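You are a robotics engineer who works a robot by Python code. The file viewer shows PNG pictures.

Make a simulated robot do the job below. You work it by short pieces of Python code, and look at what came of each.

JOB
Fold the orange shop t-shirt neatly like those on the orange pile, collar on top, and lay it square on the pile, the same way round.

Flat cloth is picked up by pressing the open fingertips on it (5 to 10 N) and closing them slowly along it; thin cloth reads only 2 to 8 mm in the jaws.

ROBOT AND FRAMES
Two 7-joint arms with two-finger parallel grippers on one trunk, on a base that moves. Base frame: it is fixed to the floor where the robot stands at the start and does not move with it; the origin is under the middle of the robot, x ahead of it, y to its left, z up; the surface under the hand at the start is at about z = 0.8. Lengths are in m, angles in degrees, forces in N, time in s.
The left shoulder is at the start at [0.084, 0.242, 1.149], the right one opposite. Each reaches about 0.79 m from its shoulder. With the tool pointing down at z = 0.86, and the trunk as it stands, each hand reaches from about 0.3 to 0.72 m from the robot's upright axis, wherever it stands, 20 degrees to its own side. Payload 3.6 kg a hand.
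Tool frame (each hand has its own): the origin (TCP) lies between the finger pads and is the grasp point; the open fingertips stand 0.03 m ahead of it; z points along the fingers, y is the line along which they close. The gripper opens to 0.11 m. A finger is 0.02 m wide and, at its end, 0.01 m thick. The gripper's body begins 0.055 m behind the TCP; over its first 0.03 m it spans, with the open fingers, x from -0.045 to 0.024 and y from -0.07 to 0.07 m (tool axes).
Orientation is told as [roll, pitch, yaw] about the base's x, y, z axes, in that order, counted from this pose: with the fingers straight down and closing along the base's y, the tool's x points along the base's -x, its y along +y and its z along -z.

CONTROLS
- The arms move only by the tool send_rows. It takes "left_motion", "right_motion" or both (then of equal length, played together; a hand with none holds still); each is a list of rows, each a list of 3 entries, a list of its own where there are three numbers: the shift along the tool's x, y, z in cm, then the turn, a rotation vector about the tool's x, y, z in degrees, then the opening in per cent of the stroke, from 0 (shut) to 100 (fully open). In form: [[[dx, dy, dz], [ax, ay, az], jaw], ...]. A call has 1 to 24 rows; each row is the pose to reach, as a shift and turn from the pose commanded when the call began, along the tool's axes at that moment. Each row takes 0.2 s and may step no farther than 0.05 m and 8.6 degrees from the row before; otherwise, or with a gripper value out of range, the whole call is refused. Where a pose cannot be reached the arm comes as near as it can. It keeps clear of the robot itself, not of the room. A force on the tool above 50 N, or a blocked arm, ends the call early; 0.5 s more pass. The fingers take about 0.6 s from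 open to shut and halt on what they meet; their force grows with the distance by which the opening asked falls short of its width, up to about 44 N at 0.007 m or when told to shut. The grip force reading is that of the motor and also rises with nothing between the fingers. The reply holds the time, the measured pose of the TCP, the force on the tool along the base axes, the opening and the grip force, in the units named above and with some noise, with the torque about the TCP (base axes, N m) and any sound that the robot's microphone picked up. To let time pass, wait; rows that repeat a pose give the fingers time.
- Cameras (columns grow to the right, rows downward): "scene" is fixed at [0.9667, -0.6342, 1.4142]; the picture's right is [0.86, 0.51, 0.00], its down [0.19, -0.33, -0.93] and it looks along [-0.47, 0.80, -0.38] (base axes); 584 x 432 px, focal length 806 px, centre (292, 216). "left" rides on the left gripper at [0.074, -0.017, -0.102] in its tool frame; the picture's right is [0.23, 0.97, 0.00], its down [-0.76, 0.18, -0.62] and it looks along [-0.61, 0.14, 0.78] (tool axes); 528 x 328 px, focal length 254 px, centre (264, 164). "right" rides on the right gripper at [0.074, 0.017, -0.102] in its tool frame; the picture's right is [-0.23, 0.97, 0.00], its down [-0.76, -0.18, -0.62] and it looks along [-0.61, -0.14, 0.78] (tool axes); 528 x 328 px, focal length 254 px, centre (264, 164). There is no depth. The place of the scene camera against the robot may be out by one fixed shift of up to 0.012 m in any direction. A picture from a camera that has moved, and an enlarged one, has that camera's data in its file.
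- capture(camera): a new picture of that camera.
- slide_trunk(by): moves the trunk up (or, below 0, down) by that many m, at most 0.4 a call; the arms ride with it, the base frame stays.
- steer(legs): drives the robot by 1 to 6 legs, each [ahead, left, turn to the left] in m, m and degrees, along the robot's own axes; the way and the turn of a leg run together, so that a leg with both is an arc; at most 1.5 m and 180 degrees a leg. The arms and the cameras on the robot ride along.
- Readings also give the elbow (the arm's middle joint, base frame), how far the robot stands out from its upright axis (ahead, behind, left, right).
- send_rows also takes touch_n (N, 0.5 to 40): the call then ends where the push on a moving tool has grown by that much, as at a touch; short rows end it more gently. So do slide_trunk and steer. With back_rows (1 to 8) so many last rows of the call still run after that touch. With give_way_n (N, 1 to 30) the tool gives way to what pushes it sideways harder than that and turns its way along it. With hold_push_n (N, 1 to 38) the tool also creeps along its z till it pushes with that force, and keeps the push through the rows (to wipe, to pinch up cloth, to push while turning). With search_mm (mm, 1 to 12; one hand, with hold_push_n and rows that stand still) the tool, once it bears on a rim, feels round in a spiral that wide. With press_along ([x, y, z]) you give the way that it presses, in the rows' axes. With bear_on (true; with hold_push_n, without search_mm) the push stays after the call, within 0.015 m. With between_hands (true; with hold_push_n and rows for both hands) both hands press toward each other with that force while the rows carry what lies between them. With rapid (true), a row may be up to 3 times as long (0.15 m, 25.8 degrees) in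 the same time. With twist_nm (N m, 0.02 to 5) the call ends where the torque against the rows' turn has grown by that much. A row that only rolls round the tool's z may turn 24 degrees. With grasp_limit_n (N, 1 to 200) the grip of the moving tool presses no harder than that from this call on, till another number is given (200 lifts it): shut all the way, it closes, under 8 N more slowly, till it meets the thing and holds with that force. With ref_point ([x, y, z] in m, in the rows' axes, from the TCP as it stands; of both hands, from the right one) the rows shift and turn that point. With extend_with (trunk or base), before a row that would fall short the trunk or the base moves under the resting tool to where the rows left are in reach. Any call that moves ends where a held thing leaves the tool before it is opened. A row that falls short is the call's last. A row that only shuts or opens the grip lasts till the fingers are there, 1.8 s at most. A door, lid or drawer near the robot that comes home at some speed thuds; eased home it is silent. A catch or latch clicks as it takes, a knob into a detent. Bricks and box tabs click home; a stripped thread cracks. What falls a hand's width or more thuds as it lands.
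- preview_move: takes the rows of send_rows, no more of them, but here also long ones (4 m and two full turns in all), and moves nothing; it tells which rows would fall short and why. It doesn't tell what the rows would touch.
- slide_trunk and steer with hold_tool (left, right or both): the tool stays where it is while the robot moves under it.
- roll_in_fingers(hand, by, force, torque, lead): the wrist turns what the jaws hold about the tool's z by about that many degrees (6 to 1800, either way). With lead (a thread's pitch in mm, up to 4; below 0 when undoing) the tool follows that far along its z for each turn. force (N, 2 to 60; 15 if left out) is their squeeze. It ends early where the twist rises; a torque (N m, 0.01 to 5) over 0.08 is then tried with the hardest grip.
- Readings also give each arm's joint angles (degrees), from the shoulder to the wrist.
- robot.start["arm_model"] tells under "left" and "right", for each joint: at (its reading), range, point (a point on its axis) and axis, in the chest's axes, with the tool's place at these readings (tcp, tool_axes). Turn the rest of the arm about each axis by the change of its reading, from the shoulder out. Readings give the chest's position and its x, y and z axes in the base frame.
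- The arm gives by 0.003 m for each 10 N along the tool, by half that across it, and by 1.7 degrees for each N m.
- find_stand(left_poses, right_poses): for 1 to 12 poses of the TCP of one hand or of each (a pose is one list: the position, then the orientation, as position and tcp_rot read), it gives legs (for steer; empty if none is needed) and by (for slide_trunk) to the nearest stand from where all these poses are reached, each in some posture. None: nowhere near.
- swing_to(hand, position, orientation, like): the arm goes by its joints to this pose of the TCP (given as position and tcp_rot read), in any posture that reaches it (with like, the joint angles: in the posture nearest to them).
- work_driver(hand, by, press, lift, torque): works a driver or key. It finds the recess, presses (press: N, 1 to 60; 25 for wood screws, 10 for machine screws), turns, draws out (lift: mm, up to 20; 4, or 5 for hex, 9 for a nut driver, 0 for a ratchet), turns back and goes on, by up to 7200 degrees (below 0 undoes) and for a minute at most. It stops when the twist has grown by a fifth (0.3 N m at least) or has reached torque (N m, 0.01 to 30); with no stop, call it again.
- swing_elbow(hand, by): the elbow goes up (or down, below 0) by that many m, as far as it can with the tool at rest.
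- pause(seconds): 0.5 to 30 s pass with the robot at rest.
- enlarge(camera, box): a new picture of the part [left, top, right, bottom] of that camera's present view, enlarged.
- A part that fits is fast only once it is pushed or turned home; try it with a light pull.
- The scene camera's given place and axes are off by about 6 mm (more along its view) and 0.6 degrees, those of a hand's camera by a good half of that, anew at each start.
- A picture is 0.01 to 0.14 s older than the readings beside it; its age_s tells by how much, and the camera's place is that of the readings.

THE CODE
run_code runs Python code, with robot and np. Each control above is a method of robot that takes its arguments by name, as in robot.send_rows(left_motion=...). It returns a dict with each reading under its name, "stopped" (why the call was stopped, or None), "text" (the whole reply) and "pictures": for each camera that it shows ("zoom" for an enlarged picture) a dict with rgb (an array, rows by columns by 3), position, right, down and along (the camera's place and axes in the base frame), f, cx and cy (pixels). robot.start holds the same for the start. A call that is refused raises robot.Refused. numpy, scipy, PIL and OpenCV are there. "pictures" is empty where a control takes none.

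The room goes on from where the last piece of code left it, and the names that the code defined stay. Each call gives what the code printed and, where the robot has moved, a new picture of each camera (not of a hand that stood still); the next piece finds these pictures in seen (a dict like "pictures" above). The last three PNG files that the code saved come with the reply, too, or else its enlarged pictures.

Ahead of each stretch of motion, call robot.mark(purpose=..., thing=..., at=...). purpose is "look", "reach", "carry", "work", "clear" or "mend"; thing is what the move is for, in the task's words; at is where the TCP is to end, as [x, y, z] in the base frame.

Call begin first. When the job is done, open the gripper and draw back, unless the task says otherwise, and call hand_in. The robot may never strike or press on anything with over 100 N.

Request:
begin()

```text
The code runs in /workdir/runs/start0.
clock: 0.0
left_position: [0.2914, 0.3953, 1.1368]
left_tcp_rot: [-0.3, 0.4, 0.0]
left_force: [0.0, 0.0, 0.0]
left_torque: [0.0, 0.0, 0.0]
left_grip_width: 0.1099
left_gripper_force: 0.0
left_joint angles: [36.6, 136.4, -13.8, 128.5, 163.3, -95.4, 46.2]
left_elbow: [0.0121, 0.462, 1.36]
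right_position: [0.4108, -0.0149, 1.1368]
right_tcp_rot: [0.3, 0.3, -0.4]
right_force: [0.0, 0.0, 0.0]
right_torque: [0.0, 0.0, 0.0]
right_grip_width: 0.1099
right_gripper_force: 0.1
right_joint angles: [133.4, 15.5, -95.2, 98.7, -92.3, 108.2, -132.7]
right_elbow: [0.344, -0.2971, 1.3149]
trunk travel left (down, up): [-0.266, 0.497]
robot x, y, heading: [-0.0013, -0.0014, 0.0]
stands out: [0.47, 0.27, 0.54, 0.35]
chest position: [0.0651, 0.0002, 1.1524]
chest axes: [[0.9836, 0.0, -0.1802], [0.0, 1.0, -0.0002], [0.1802, 0.0002, 0.9836]]
at 0 s; pictures: scene, right, left
```

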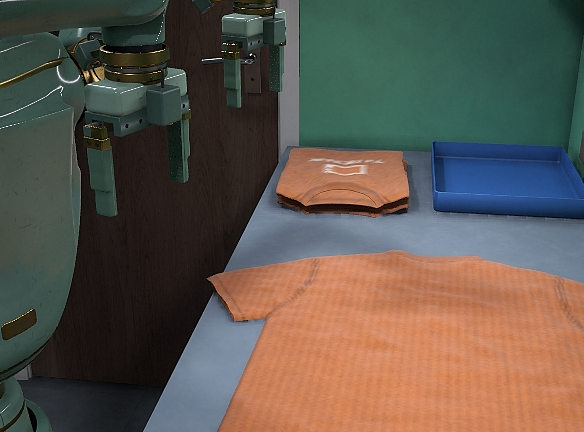

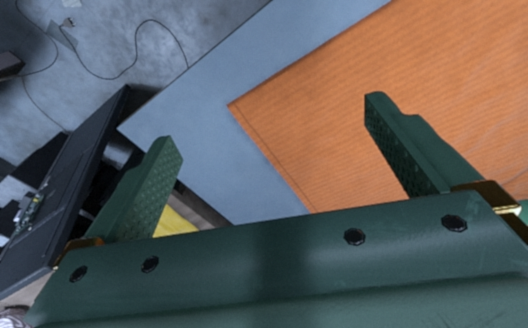

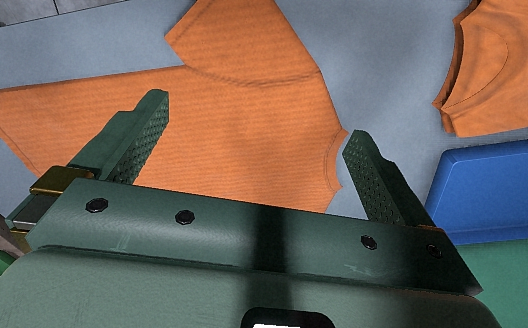

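```python
import numpy as np, cv2
from PIL import Image
print(robot.start.keys())
for k,v in robot.start['pictures'].items():
    print(k,{a:(np.round(b,4) if a!='rgb' else b.shape) for a,b in v.items()})
print(robot.start['arm_model'])
for k,v in robot.start['pictures'].items():
    Image.fromarray(v['rgb']).resize((v['rgb'].shape[1]*2,v['rgb'].shape[0]*2),Image.LANCZOS).save(f'{k}0.png')
```

```text
dict_keys(['stopped', 'text', 'clock', 'left_position', 'left_tcp_rot', 'left_force', 'left_torque', 'left_grip_width', 'left_gripper_force', 'left_joint angles', 'left_elbow', 'right_position', 'right_tcp_rot', 'right_force', 'right_torque', 'right_grip_width', 'right_gripper_force', 'right_joint angles', 'right_elbow', 'trunk travel left (down, up)', 'robot x, y, heading', 'stands out', 'chest position', 'chest axes', 'pictures', 'arm_model'])
scene {'position': array([ 0.9667, -0.6342,  1.4142]), 'right': array([0.8618, 0.5072, 0.    ]), 'down': array([ 0.1926, -0.3273, -0.9251]), 'along': array([-0.4692,  0.7973, -0.3798]), 'f': np.float64(806.1), 'cx': np.float64(292.0), 'cy': np.float64(216.0), 'age_s': np.float64(0.022), 'rgb': (432, 584, 3)}
right {'position': array([0.3377, 0.0026, 1.2394]), 'right': array([0.234 , 0.9722, 0.0023]), 'down': array([ 0.7648, -0.1855,  0.617 ]), 'along': array([ 0.6003, -0.1426, -0.787 ]), 'f': np.float64(254.4), 'cx': np.float64(264.0), 'cy': np.float64(164.0), 'age_s': np.float64(0.024), 'rgb': (328, 528, 3)}
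left {'position': array([0.2179, 0.3784, 1.2396]), 'right': array([-0.2275,  0.9738, -0.0042]), 'down': array([0.7665, 0.1817, 0.616 ]), 'along': array([ 0.6005,  0.1369, -0.7877]), 'f': np.float64(254.4), 'cx': np.float64(264.0), 'cy': np.float64(164.0), 'age_s': np.float64(0.024), 'rgb': (328, 528, 3)}
{'left': {'at': [36.58, 136.41, -13.78, 128.51, 163.29, -95.38, 46.17], 'range': [[-66.0, 170.0], [-23.0, 147.0], [-147.0, 147.0], [2.0, 144.0], [-164.0, 164.0], [-164.0, 164.0], [-172.0, 172.0]], 'point': [[0.0194, 0.1735, 0.0002], [0.0194, 0.2415, 0.0002], [-0.021, 0.3061, 0.0547], [-0.0897, 0.4616, 0.1947], [0.0044, 0.4534, 0.215], [0.1916, 0.3958, 0.2126], [0.2012, 0.3955, 0.1585]], 'axis': [[0.0, -1.0, -0.0002], [0.8028, -0.0001, 0.5963], [0.4319, -0.6894, -0.5816], [0.208, 0.7036, -0.6795], [-0.9557, 0.2942, 0.0121], [-0.7024, -0.5974, 0.3869], [-0.1742, 0.0053, 0.9847]], 'slides': [False, False, False, False, False, False, False], 'tcp': [0.2247, 0.3948, 0.0255], 'tool_axes': [[-0.9847, -0.0007, -0.1742], [0.0003, 1.0, -0.0053], [0.1742, -0.0053, -0.9847]]}, 'right': {'at': [133.38, 15.51, -95.24, 98.74, -92.33, 108.2, -132.73], 'range': [[-66.0, 170.0], [-23.0, 147.0], [-147.0, 147.0], [2.0, 144.0], [-164.0, 164.0], [-164.0, 164.0], [-172.0, 172.0]], 'point': [[0.0195, -0.1739, 0.0002], [0.0195, -0.2419, 0.0002], [0.085, -0.2669, 0.0621], [0.2453, -0.2974, 0.2101], [0.2802, -0.2097, 0.2311], [0.3089, -0.016, 0.234], [0.3186, -0.0157, 0.1799]], 'axis': [[0.0, -1.0, -0.0002], [0.6872, 0.0001, -0.7265], [0.7001, -0.2675, 0.6621], [-0.6666, 0.0878, 0.7402], [0.1468, 0.9891, 0.0148], [-0.5355, 0.5942, -0.6002], [0.175, 0.0049, -0.9846]], 'slides': [False, False, False, False, False, False, False], 'tcp': [0.3422, -0.015, 0.0469], 'tool_axes': [[-0.9846, 0.0065, -0.175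], [0.0056, 1.0, 0.006], [0.175, 0.0049, -0.9846]]}}
at 0 s; pictures: scene0.png, right0.png, left0.png
```

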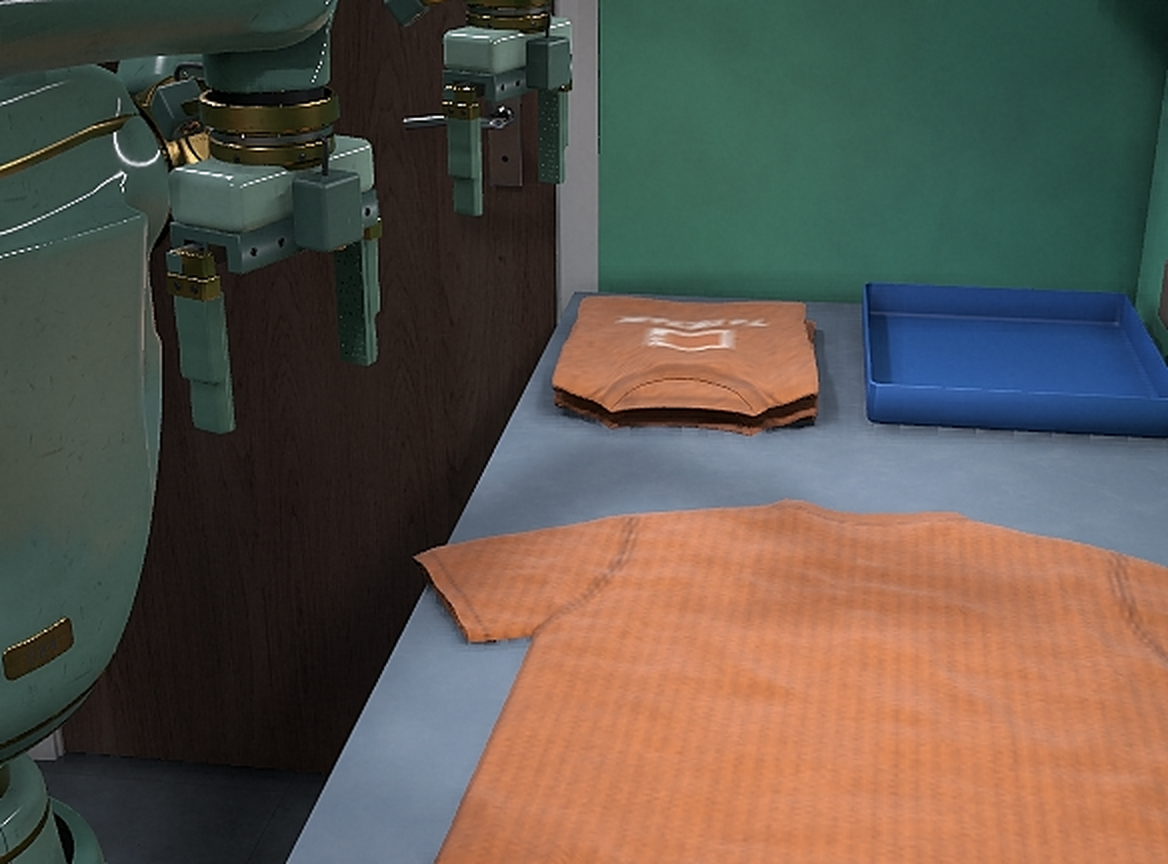

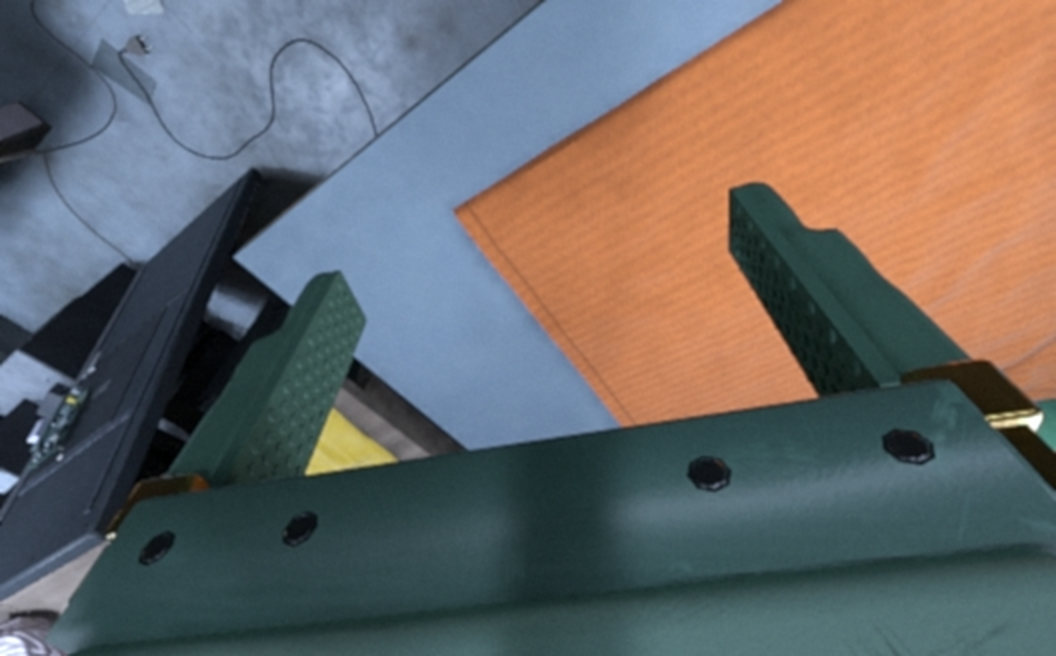

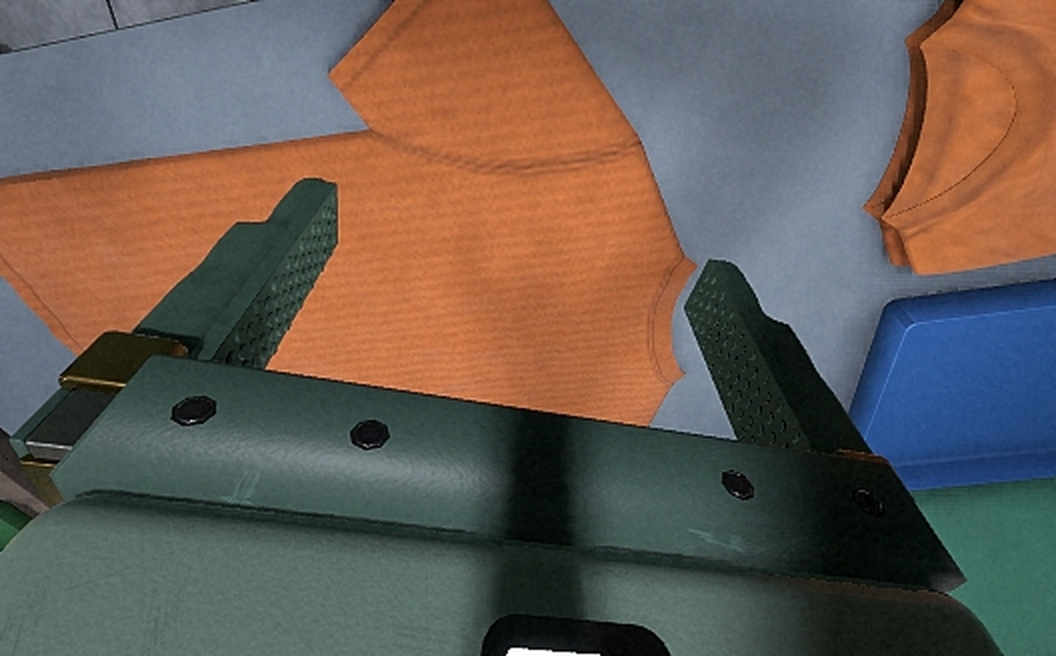

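```python
def ray(p,u,v):
    d=np.array(p['along'])+np.array(p['right'])*(u-p['cx'])/p['f']+np.array(p['down'])*(v-p['cy'])/p['f']
    return np.array(p['position']),d
def hit(p,u,v,z=0.8):
    o,d=ray(p,u,v); return o+d*(z-o[2])/d[2]
def proj(p,P):
    P=np.asarray(P,float)-np.array(p['position'])
    w=P@np.array(p['along'])
    return np.stack([p['cx']+p['f']*(P@np.array(p['right']))/w,p['cy']+p['f']*(P@np.array(p['down']))/w],-1),w
def ortho(p,z=0.8,xr=(0.1,1.2),yr=(-0.5,1.0),s=800,grid=True):
    # picture: up = +x, left = +y
    xs=np.arange(xr[1],xr[0],-1/s); ys=np.arange(yr[1],yr[0],-1/s)
    X,Y=np.meshgrid(xs,ys,indexing='ij')
    uv,w=proj(p,np.stack([X,Y,np.full_like(X,z)],-1))
    uv[w<0.01]=-100
    im=cv2.remap(p['rgb'],(uv[...,0]-0.5).astype(np.float32),(uv[...,1]-0.5).astype(np.float32),cv2.INTER_CUBIC)
    if grid: im=addgrid(im,xr,yr,s)
    return im
def addgrid(im,xr,yr,s,step=0.1):
    im=im.copy(); ov=im.copy()
    for x in np.arange(np.ceil(xr[0]/step-1e-6)*step,xr[1]+1e-6,step):
        r=int(round((xr[1]-x)*s)); cv2.line(ov,(0,r),(im.shape[1],r),(255,255,255),1); cv2.putText(im,f'{x:.2f}',(2,r-2),0,0.45,(255,255,0),1);cv2.putText(ov,f'{x:.2f}',(2,r-2),0,0.45,(255,255,0),1)
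    for y in np.arange(np.ceil(yr[0]/step-1e-6)*step,yr[1]+1e-6,step):
        c=int(round((yr[1]-y)*s)); cv2.line(ov,(c,0),(c,im.shape[0]),(255,255,255),1); cv2.putText(im,f'{y:.2f}',(c+2,12),0,0.45,(255,255,0),1);cv2.putText(ov,f'{y:.2f}',(c+2,12),0,0.45,(255,255,0),1)
    return cv2.addWeighted(im,0.65,ov,0.35,0)
P0=robot.start['pictures']
for k in P0: Image.fromarray(ortho(P0[k])).save(f'o_{k}.png')
```

```text
at 0 s; pictures: o_scene.png, o_right.png, o_left.png
```

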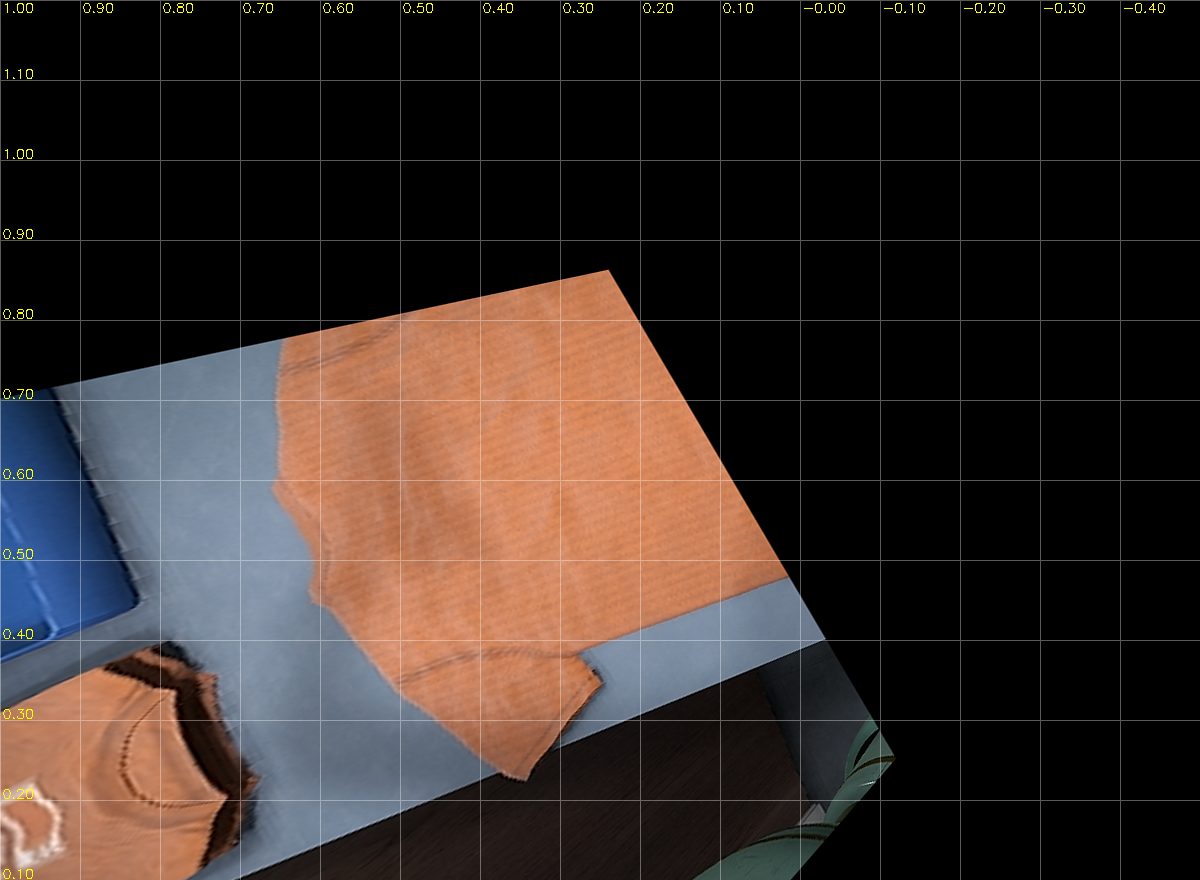

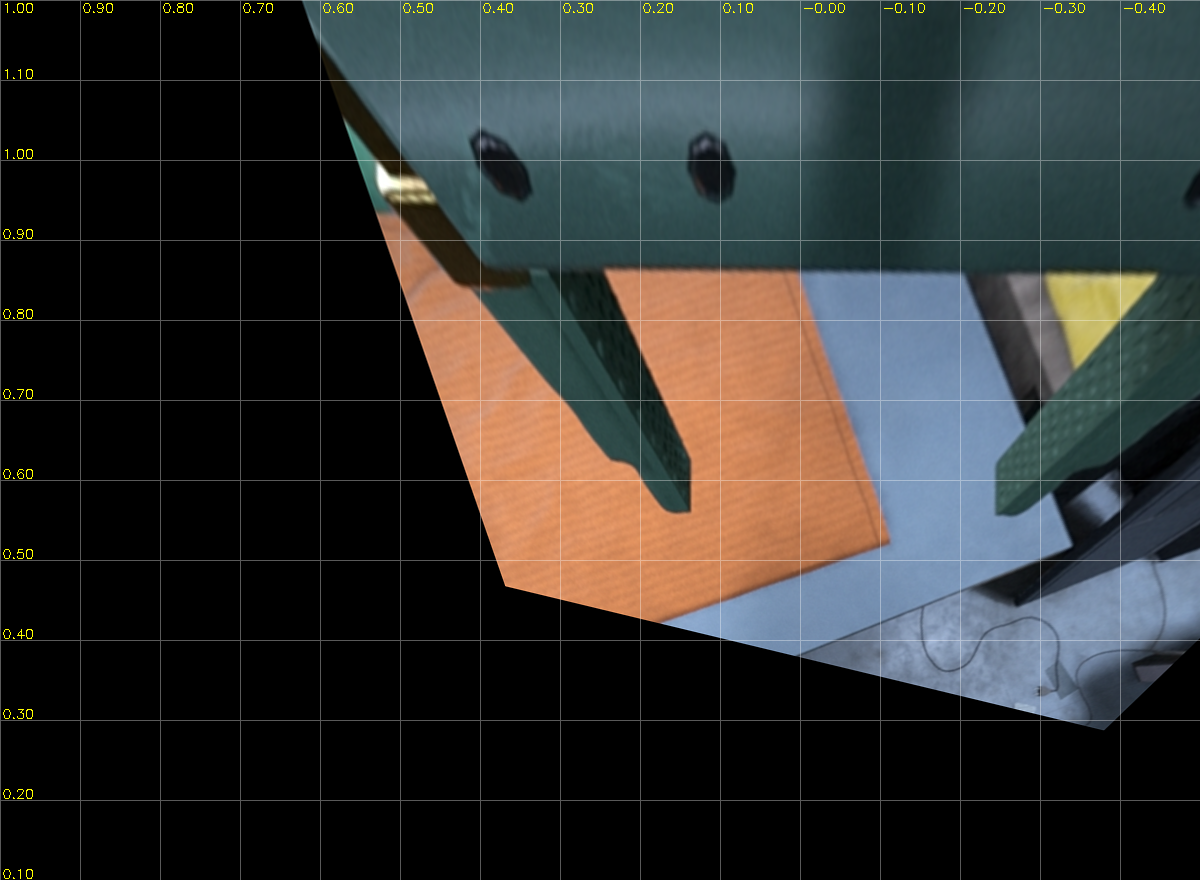

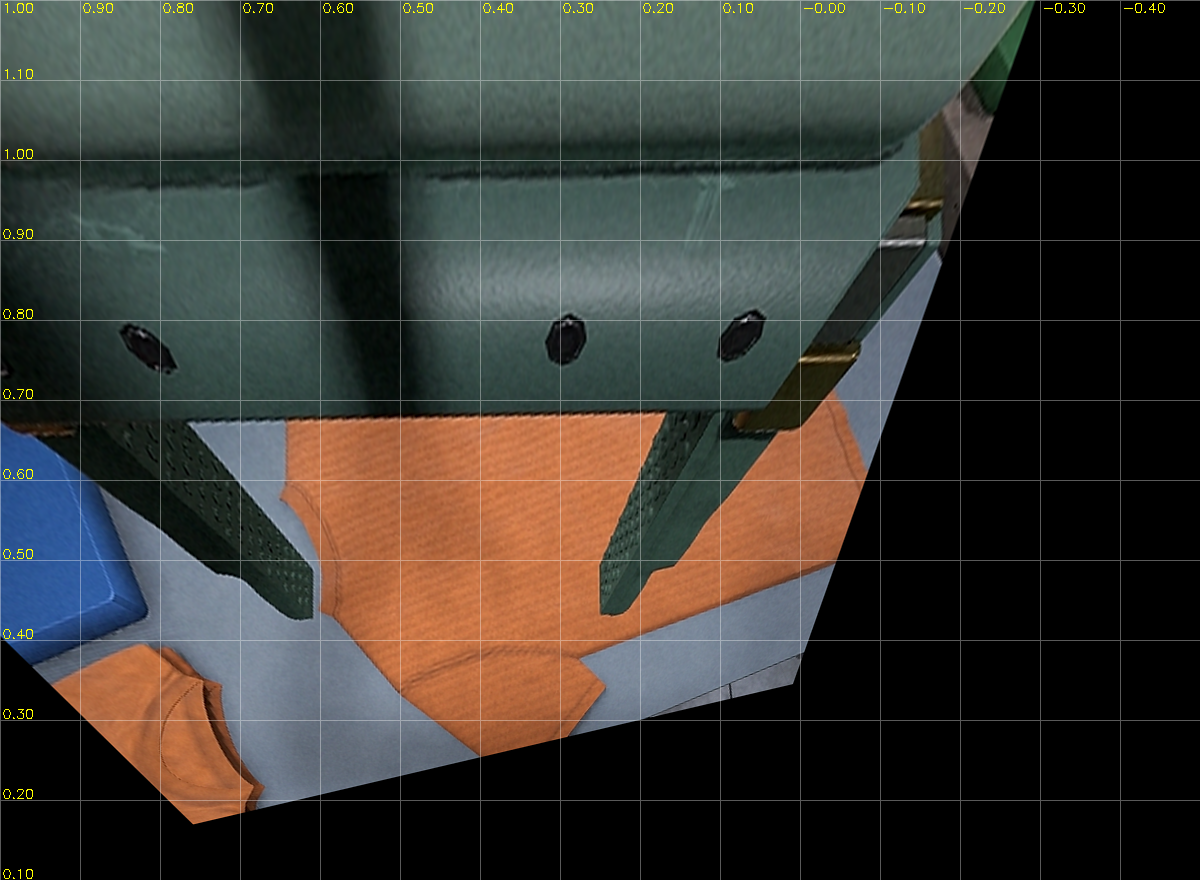

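```python
Z1=robot.enlarge(camera='scene',box=[262,130,422,248])
Z2=robot.enlarge(camera='left',box=[400,0,528,150])
Z3=robot.enlarge(camera='scene',box=[190,220,420,390])
print(Z1['pictures'].keys(), Z1['pictures']['zoom']['rgb'].shape)
print(Z1['text'])
```

```text
dict_keys(['zoom']) (432, 584, 3)
3.65 times; it has an f, cx and cy of its own
at 0 s; pictures: 002_zoom.png, 003_zoom.png, 004_zoom.png
```

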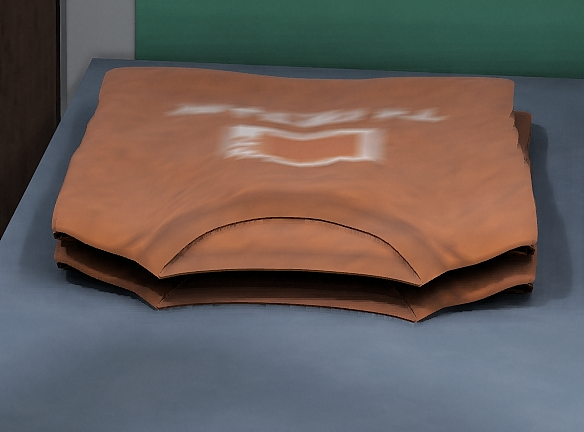

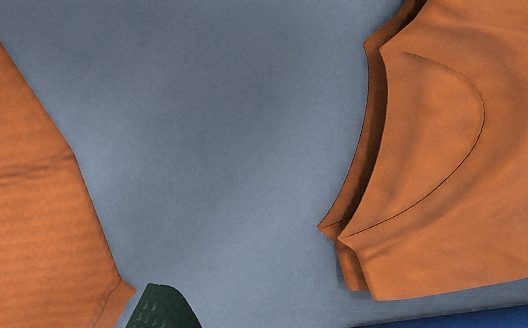

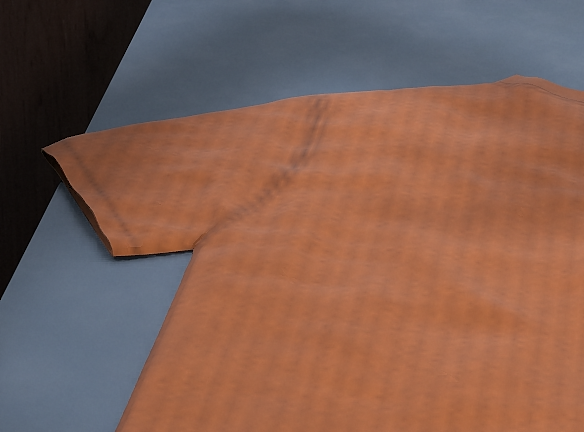

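```python
def tri(*obs):
    A=np.zeros((3,3));b=np.zeros(3);R=[]
    for p,u,v in obs:
        o,d=ray(p,u,v);d=d/np.linalg.norm(d);M=np.eye(3)-np.outer(d,d);A+=M;b+=M@o;R.append((M,o))
    X=np.linalg.solve(A,b);return X,[round(float(np.linalg.norm(M@(X-o))),4) for M,o in R]
z1=Z1['pictures']['zoom'];z2=Z2['pictures']['zoom'];z3=Z3['pictures']['zoom']
S=P0['scene'];Lc=P0['left'];Rc=P0['right']
print('top collar near',tri((z1,160,277),(z2,380,48)))
print('top collar far',tri((z1,421,285),(z2,337,238)))
print('bot collar near',tri((z1,157,309),(z2,363,44)))
print('bot collar far',tri((z1,416,321),(z2,317,227)))
print('top shoulder far',tri((z1,536,243),(z2,373,299)))
print('armpit',tri((z3,193,250),(Lc,185,65)))
print('sleeve corner',tri((z3,113,256),(Lc,164.5,37)))
print('collar near',tri((z3,517,75),(z2,136,291)))
print('collar far',tri((S,480,256),(Lc,342,187)))
# table edges
a=hit(Rc,117,129);b=hit(Rc,271,0);print(a,b)
c=hit(S,144,432);d=hit(S,287,146);print(c,d, np.degrees(np.arctan2(c[0]-d[0],d[1]-c[1])), np.degrees(np.arctan2(a[0]-b[0],b[1]-a[1])))
e=hit(Lc,0,27);f=hit(Lc,128,0);print(e,f,np.degrees(np.arctan2(e[0]-f[0],f[1]-e[1])))
```

```text
top collar near (array([0.22074427, 0.67819474, 0.81434285]), [0.0057, 0.0057])
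top collar far (array([0.35000083, 0.74200873, 0.81250479]), [0.0057, 0.0057])
bot collar near (array([0.22068684, 0.67666854, 0.79625069]), [0.0048, 0.0048])
bot collar far (array([0.35083802, 0.7345613 , 0.79385783]), [0.0061, 0.0061])
top shoulder far (array([0.39121255, 0.80246423, 0.82380855]), [0.007, 0.007])
armpit (array([0.38029867, 0.27846143, 0.79886089]), [0.0027, 0.0027])
sleeve corner (array([0.34366263, 0.2458118 , 0.80043147]), [0.0031, 0.0031])
collar near (array([0.44476884, 0.60883578, 0.79594905]), [0.0059, 0.0059])
collar far (array([0.58988455, 0.65929734, 0.79492219]), [0.0074, 0.0074])
[ 0.51878464 -0.33899375  0.8       ] [0.37987393 0.00398498 0.8       ]
[ 0.40325434 -0.03097019  0.8       ] [-0.04088691  1.05288867  0.8       ] 22.282727116129944 22.048568572908422
[ 0.38497985 -0.00459793  0.8       ] [0.30265274 0.19222802 0.8       ] 22.69827056156986
at 0 s; pictures: none, as the robot has not moved
```

```python
TH=np.radians(22.2)
U=np.array([np.cos(TH),np.sin(TH),0]);V=np.array([-np.sin(TH),np.cos(TH),0]);Zv=np.array([0,0,1.])
RT=np.stack([U,V,Zv],1)
def T(P): return np.asarray(P,float)@RT
def B(P): return np.asarray(P,float)@RT.T
def orthoT(p,z=0.8,xr=(0.2,1.3),yr=(-0.6,1.1),s=700,grid=True,step=0.1):
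    xs=xr[1]-(np.arange(int(round((xr[1]-xr[0])*s)))+0.0)/s; ys=yr[1]-(np.arange(int(round((yr[1]-yr[0])*s)))+0.0)/s
    X,Y=np.meshgrid(xs,ys,indexing='ij')
    uv,w=proj(p,B(np.stack([X,Y,np.full_like(X,z)],-1)))
    uv[w<0.01]=-100
    im=cv2.remap(p['rgb'],(uv[...,0]-0.5).astype(np.float32),(uv[...,1]-0.5).astype(np.float32),cv2.INTER_CUBIC)
    if grid: im=addgrid(im,xr,yr,s,step)
    return im
np.set_printoptions(precision=4,suppress=True)
for k in P0: Image.fromarray(orthoT(P0[k])).save(f'o_{k}.png')
for n,(u,v) in dict(cn=(160,277),cf=(421,285),sn=(53,232),sf=(536,243),bn=(106,70),bf=(513,80)).items():
    print(n,[T(hit(z1,u,v,z)) for z in (0.82,0.83,0.84)])
for n,(u,v) in dict(cn=(157,309),cf=(416,321),sn=(55,262),sf=(534,288),bf=(531,113),tc=(93,59)).items():
    print(n,[T(hit(z1,u,v,z)) for z in (0.80,0.81)])
print('hem near',T(hit(Rc,227,105)),T(hit(Rc,311,213)),T(hit(Rc,390,0)))
print('table',T(a),T(b),T(c),T(d),T(e),T(f))
```

```text
cn [array([0.4667, 0.5376, 0.82  ]), array([0.4699, 0.5125, 0.83  ]), array([0.473 , 0.4874, 0.84  ])]
cf [array([0.609 , 0.5463, 0.82  ]), array([0.6098, 0.5211, 0.83  ]), array([0.6105, 0.4959, 0.84  ])]
sn [array([0.3973, 0.598 , 0.82  ]), array([0.4016, 0.5719, 0.83  ]), array([0.406 , 0.5458, 0.84  ])]
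sf [array([0.6703, 0.62  , 0.82  ]), array([0.67  , 0.5935, 0.83  ]), array([0.6698, 0.5671, 0.84  ])]
bn [array([0.383 , 0.9044, 0.82  ]), array([0.3875, 0.8732, 0.83  ]), array([0.3921, 0.8419, 0.84  ])]
bf [array([0.6519, 0.9216, 0.82  ]), array([0.6519, 0.89  , 0.83  ]), array([0.652 , 0.8585, 0.84  ])]
cn [array([0.4648, 0.5399, 0.8   ]), array([0.4679, 0.5156, 0.81  ])]
cf [array([0.6072, 0.543 , 0.8   ]), array([0.608 , 0.5187, 0.81  ])]
sn [array([0.3976, 0.6023, 0.8   ]), array([0.4018, 0.577 , 0.81  ])]
sf [array([0.6705, 0.6013, 0.8   ]), array([0.6702, 0.576 , 0.81  ])]
bf [array([0.6648, 0.9146, 0.8   ]), array([0.6647, 0.8842, 0.81  ])]
tc [array([0.3611, 0.9907, 0.8   ]), array([0.3659, 0.959 , 0.81  ])]
hem near [ 0.4407 -0.2999  0.8   ] [ 0.7958 -0.321   0.8   ] [0.4547 0.0011 0.8   ]
table [ 0.3522 -0.5099  0.8   ] [ 0.3532 -0.1398  0.8   ] [ 0.3617 -0.181   0.8   ] [0.36   0.9903 0.8   ] [ 0.3547 -0.1497  0.8   ] [0.3528 0.0636 0.8   ]
at 0 s; pictures: o_scene.png, o_right.png, o_left.png
```

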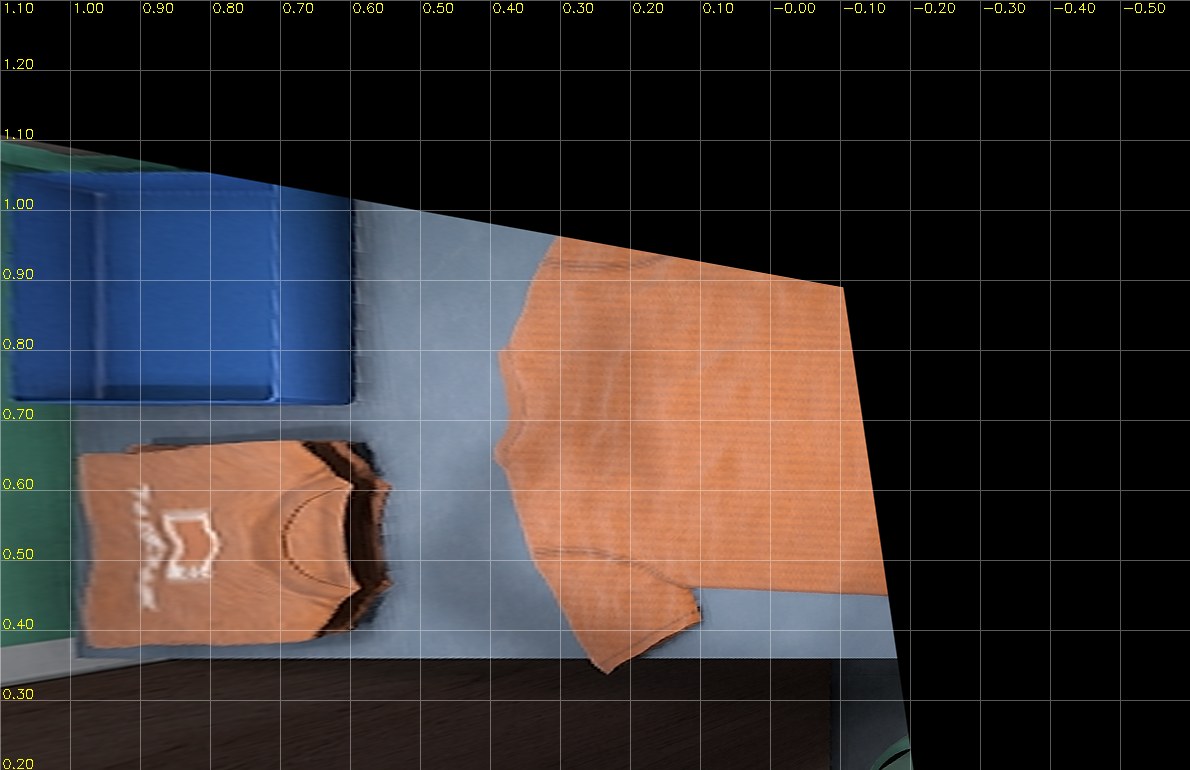

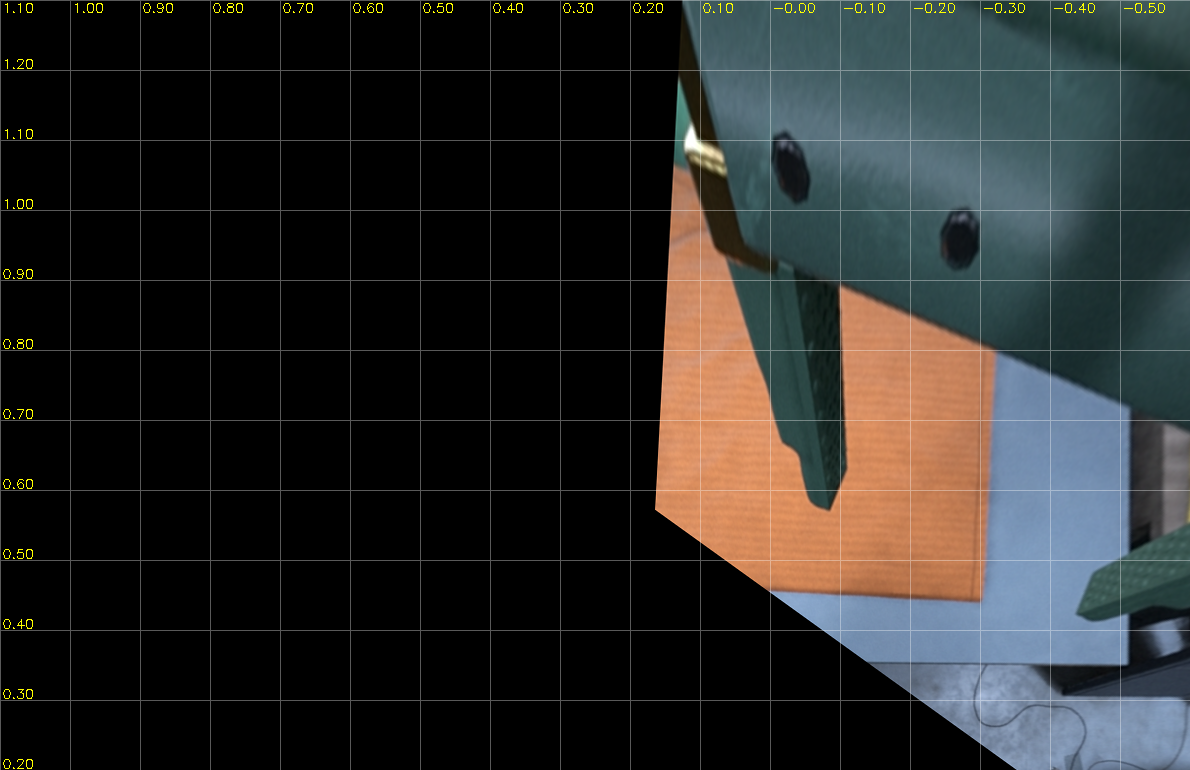

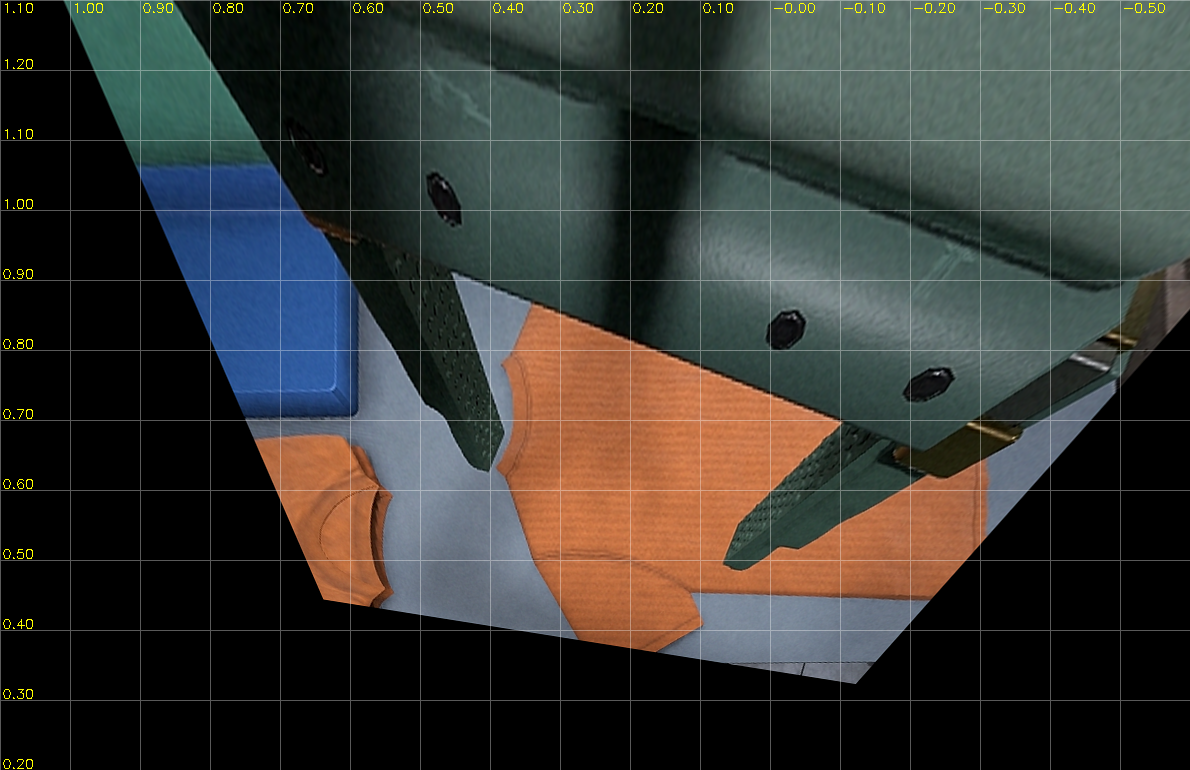

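```python
from scipy.spatial.transform import Rotation as Ro, Slerp
R0=np.diag([-1.,1,-1])
def Rof(rpy): return Ro.from_euler('xyz',rpy,degrees=True).as_matrix()@R0
def rpyof(R): return Ro.from_matrix(R@R0.T).as_euler('xyz',degrees=True)
def RTool(yaw=0,tilt_u=0,tilt_v=0):
    # yaw about z in table frame; tilt_u>0: fingers point toward +u ; tilt_v>0: fingers point toward +v
    return RT@Ro.from_euler('y',-tilt_u,degrees=True).as_matrix()@Ro.from_euler('x',tilt_v,degrees=True).as_matrix()@Ro.from_euler('z',yaw,degrees=True).as_matrix()@R0
def pose(P,R): return list(map(float,B(P)))+list(map(float,rpyof(R)))
print(Rof(robot.start['left_tcp_rot']))
for ul,ur,t in [(0.5,0.46,0),(0.8,0.7,0),(0.95,0.9,0),(1.03,0.92,0),(1.03,0.92,30)]:
    try:
        r=robot.find_stand(left_poses=[pose([ul,0.18,0.83],RTool(0,t))],right_poses=[pose([ur,-0.29,0.83],RTool(0,t))])
        print(ul,ur,t,{k:v for k,v in r.items() if k!='pictures'})
    except Exception as ex: print(ex)
```

```text
[[-1.     -0.     -0.007 ]
 [ 0.      1.     -0.0052]
 [ 0.007  -0.0052 -1.    ]]
0.5 0.46 0 {'stopped': None, 'text': 'legs: []\nby: -0.1', 'legs': [], 'by': -0.1}
0.8 0.7 0 {'stopped': None, 'text': 'legs: [[0.225, 0.15, 0.0]]\nby: 0.0', 'legs': [[0.225, 0.15, 0.0]], 'by': 0.0}
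0.95 0.9 0 {'stopped': None, 'text': 'legs: None\nby: None', 'legs': None, 'by': None}
1.03 0.92 0 {'stopped': None, 'text': 'legs: None\nby: None', 'legs': None, 'by': None}
1.03 0.92 30 {'stopped': None, 'text': 'legs: [[0.3, 0.0, 0.0], [0.0, 0.0, 15.0]]\nby: 0.0', 'legs': [[0.3, 0.0, 0.0], [0.0, 0.0, 15.0]], 'by': 0.0}
at 0 s; pictures: scene
```

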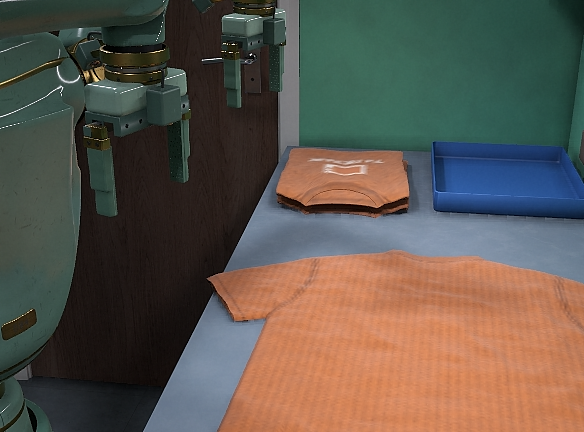

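```python
Zb=robot.enlarge(camera='scene',box=[0,200,260,432])
for u,v in [(84,130),(80,200),(77,260),(65,315),(45,350),(15,375),(22,385),(52,430)]:
    o,d=ray(S,u,v)
    print(u,v,[ (o+d*(y-o[1])/d[1]) for y in (0.0,0.05,0.1)])
print(robot.preview_move(left_motion=[[[0,0,30],[0,0,0],100]],right_motion=[[[-30,-25,30],[0,0,0],100]])['text'])
```

```text
84 130 [array([0.3228, 0.    , 1.16  ]), array([0.272, 0.05 , 1.14 ]), array([0.2212, 0.1   , 1.1199])]
80 200 [array([0.3048, 0.    , 1.0723]), array([0.2526, 0.05  , 1.0453]), array([0.2004, 0.1   , 1.0184])]
77 260 [array([0.2888, 0.    , 0.9906]), array([0.2354, 0.05  , 0.9572]), array([0.1819, 0.1   , 0.9238])]
65 315 [array([0.2561, 0.    , 0.9048]), array([0.2001, 0.05  , 0.8646]), array([0.1441, 0.1   , 0.8245])]
45 350 [array([0.2097, 0.    , 0.8382]), array([0.15  , 0.05  , 0.7928]), array([0.0903, 0.1   , 0.7474])]
15 375 [array([0.1407, 0.    , 0.7757]), array([0.0756, 0.05  , 0.7253]), array([0.0104, 0.1   , 0.675 ])]
22 385 [array([0.1524, 0.    , 0.763 ]), array([0.0882, 0.05  , 0.7117]), array([0.024 , 0.1   , 0.6604])]
52 430 [array([0.2018, 0.    , 0.7052]), array([0.1415, 0.05  , 0.6493]), array([0.0812, 0.1   , 0.5934])]
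right hand would fall short: row 1 (row 1: joint 7 at its end (1 is at the shoulder); short by 0.121 m and 0.0 degrees; the last pose is in reach with the trunk moved by -0.2 m; with extend_with the robot looks for a place from which the rows are in reach)
at 0 s; pictures: scene, 011_zoom.png
```

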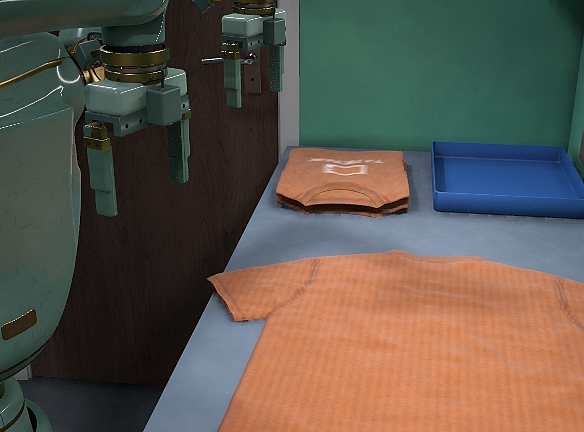

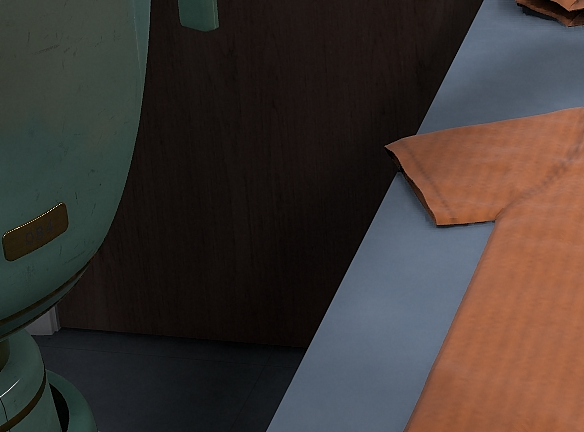

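```python
AM=robot.start['arm_model']
def fk(h,q):
    m=AM[h];Rm=np.eye(3);t=np.zeros(3);pts=[]
    for i in range(7):
        a=np.array(m['axis'][i]);a/=np.linalg.norm(a);p=np.array(m['point'][i])
        pts.append((Rm@p+t,Rm@a))
        Ri=Ro.from_rotvec(a*np.radians(q[i]-m['at'][i])).as_matrix()
        t=t+Rm@(p-Ri@p);Rm=Rm@Ri
    return Rm@np.array(m['tcp'])+t, Rm@np.array(m['tool_axes']).T, pts
st=robot.start
C=np.array(st['chest axes']).T;cp=np.array(st['chest position'])
for h in ('left','right'):
    p,R,pts=fk(h,st[h+'_joint angles']);print(C@p+cp,rpyof(C@R),C@pts[3][0]+cp)
for x in (0.66,0.7,0.74,0.78,0.82):
    r=robot.find_stand(left_poses=[[x,0.24,0.83,0,0,-90]]);print(x,r['legs'],r['by'])
for x in (0.2,0.24,0.28):
    r=robot.find_stand(left_poses=[[x,0.24,0.85,0,0,-90]]);print(x,r['legs'],r['by'])
```

```text
[0.2907 0.3951 1.1369] [-0.3269  0.3514  0.0762] [0.0119 0.4619 1.3599]
[ 0.4101 -0.0146  1.1373] [ 0.3202  0.3002 -0.4079] [ 0.3442 -0.2971  1.315 ]
0.66 [[0.075, 0.0, 0.0]] -0.1
0.7 [[0.15, 0.0, 0.0]] 0.0
0.74 [[0.15, 0.0, 0.0]] -0.1
0.78 [[0.225, 0.0, 0.0]] 0.0
0.82 [[0.3, -0.075, 0.0]] 0.0
0.2 [] 0.1
0.24 [] 0.1
0.28 [] 0.1
at 0 s; pictures: scene
```

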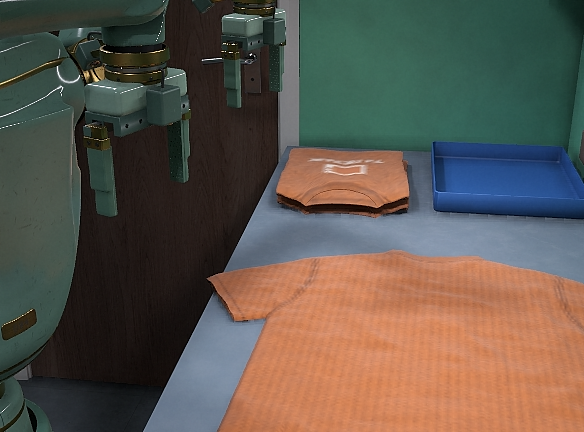

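```python
last=robot.start
def meas(h,r=None):
    r=r or last
    return np.array(r[h+'_position']),Rof(r[h+'_tcp_rot'])
def mkrows(p0,Rr0,way):
    return [[list(map(float,(Rr0.T@(p-p0))*100)),list(map(float,Ro.from_matrix(Rr0.T@R).as_rotvec(degrees=True))),float(j)] for p,R,j in way]
def Rb(yaw=0,tu=0,tv=0): return RT.T@RTool(yaw,tu,tv)   # same, but relative to the robot's present (unturned) axes
def prev(h,ways):
    p0,Rr=meas(h)
    return robot.preview_move(**{h+'_motion':mkrows(p0,Rr,ways)})['text']
for yaw in (-90,0,90):
    print('left',yaw,prev('left',[(np.array(p),Rb(yaw),50) for p in [(0.46,0.25,0.9),(0.46,0.25,0.83),(0.28,0.25,0.86),(0.45,0.25,1.0),(0.63,0.25,0.83)]]))
    print('right',yaw,prev('right',[(np.array(p),Rb(yaw),50) for p in [(0.52,-0.23,0.9),(0.52,-0.23,0.83),(0.34,-0.23,0.85),(0.45,-0.23,0.92),(0.56,-0.23,0.83)]]))
```

```text
left -90 left hand would fall short: row 3, 5 (row 3: joint 4 at its end (1 is at the shoulder); short by 0.024 m and 0.0 degrees; another posture of the arm reaches the last pose; with extend_with the robot looks for a place from which the rows are in reach)
right -90 every row is in reach
left 0 left hand would fall short: row 3, 5 (row 3: joint 4 at its end (1 is at the shoulder); short by 0.024 m and 0.0 degrees; another posture of the arm reaches the last pose; with extend_with the robot looks for a place from which the rows are in reach)
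right 0 every row is in reach
left 90 left hand would fall short: row 3, 4, 5 (row 3: joint 2, 7 at its end (1 is at the shoulder); short by 0.127 m and 0.0 degrees; another posture of the arm reaches the last pose; with extend_with the robot looks for a place from which the rows are in reach)
right 90 right hand would fall short: row 1, 2, 3, 4, 5 (row 1: joint 7 at its end (1 is at the shoulder); short by 0.195 m and 52.0 degrees; another posture of the arm reaches the last pose; with extend_with the robot looks for a place from which the rows are in reach)
at 0 s; pictures: scene
```

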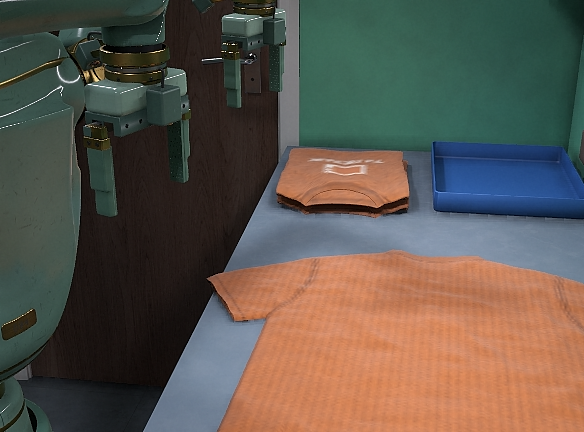

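```python
from scipy.optimize import least_squares
def ik(h,p,R,q0,cp=cp,C=C,w=0.002,wm=0.0):
    lo,hi=np.array(AM[h]['range']).T
    pc=C.T@(p-cp);Rc_=C.T@R;q0=np.clip(np.array(q0,float),lo+0.1,hi-0.1)
    mid=(lo+hi)/2;half=(hi-lo)/2
    def f(q):
        pp,RR,_=fk(h,q)
        return np.r_[(pp-pc)*10,Ro.from_matrix(RR@Rc_.T).as_rotvec()*2,w*np.radians(q-q0),wm*((q-mid)/half)**4]
    s=least_squares(f,q0,bounds=(lo,hi),max_nfev=60)
    pp,RR,pts=fk(h,s.x)
    return s.x,np.linalg.norm(pp-pc),np.degrees(np.linalg.norm(Ro.from_matrix(RR@Rc_.T).as_rotvec())),C@pts[3][0]+cp
rng=np.random.default_rng(0)
def allsol(h,p,R,n=14,**k):
    lo,hi=np.array(AM[h]['range']).T;out=[]
    for i in range(n):
        q,e,er,el=ik(h,np.array(p),R,lo+(hi-lo)*rng.uniform(0.1,0.9,7),w=0.0,wm=0.02,**k)
        if e<0.002 and er<1 and not any(np.abs(q-o[0]).max()<15 for o in out): out.append((q,el))
    return out
import time;t0=time.time()
for p in [(0.46,0.25,0.83),(0.63,0.25,0.83)]:
    print('left',p)
    for q,el in allsol('left',p,Rb(-90)): print('  ',np.round(q),el)
for p in [(0.5,-0.23,0.83)]:
    print('right',p)
    for q,el in allsol('right',p,Rb(-90)): print('  ',np.round(q),el)
print(time.time()-t0)
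```

```text
left (0.46, 0.25, 0.83)
   [ -61.  140.   39.  109. -103.   57.  136.] [0.3295 0.4277 1.2075]
   [  90.   52. -100.  109. -129.   89.  123.] [0.2929 0.471  1.1038]
   [  61.   50.  -64.  109.  103. -113.   -0.] [0.2641 0.4632 1.0197]
left (0.63, 0.25, 0.83)
   [  78.   25.  -69.   54.  100. -105.  -31.] [0.3597 0.3503 1.0468]
   [  92.   26. -101.   54. -113.   88.   93.] [0.3723 0.3547 1.1   ]
   [ 62.  -4.  10.  54. 121. 132.  36.] [0.345  0.2253 0.9761]
   [102. -20. 127.  54.  45.  74.  42.] [0.3852 0.1548 1.1415]
right (0.5, -0.23, 0.83)
   [-65. 145.  44.  99. -98.  60. -50.] [ 0.3483 -0.4038  1.1952]
   [  93.   45. -104.   99. -123.   86.  -59.] [ 0.3238 -0.4403  1.1127]
   [ 100.   43. -113.   99.  108.  -79.  169.] [ 0.3308 -0.4345  1.1356]
   [ 40. -22.  19.  99.  74. 164. 171.] [ 0.2512 -0.1352  0.9064]
2.0167837142944336
at 0 s; pictures: none, as the robot has not moved
```

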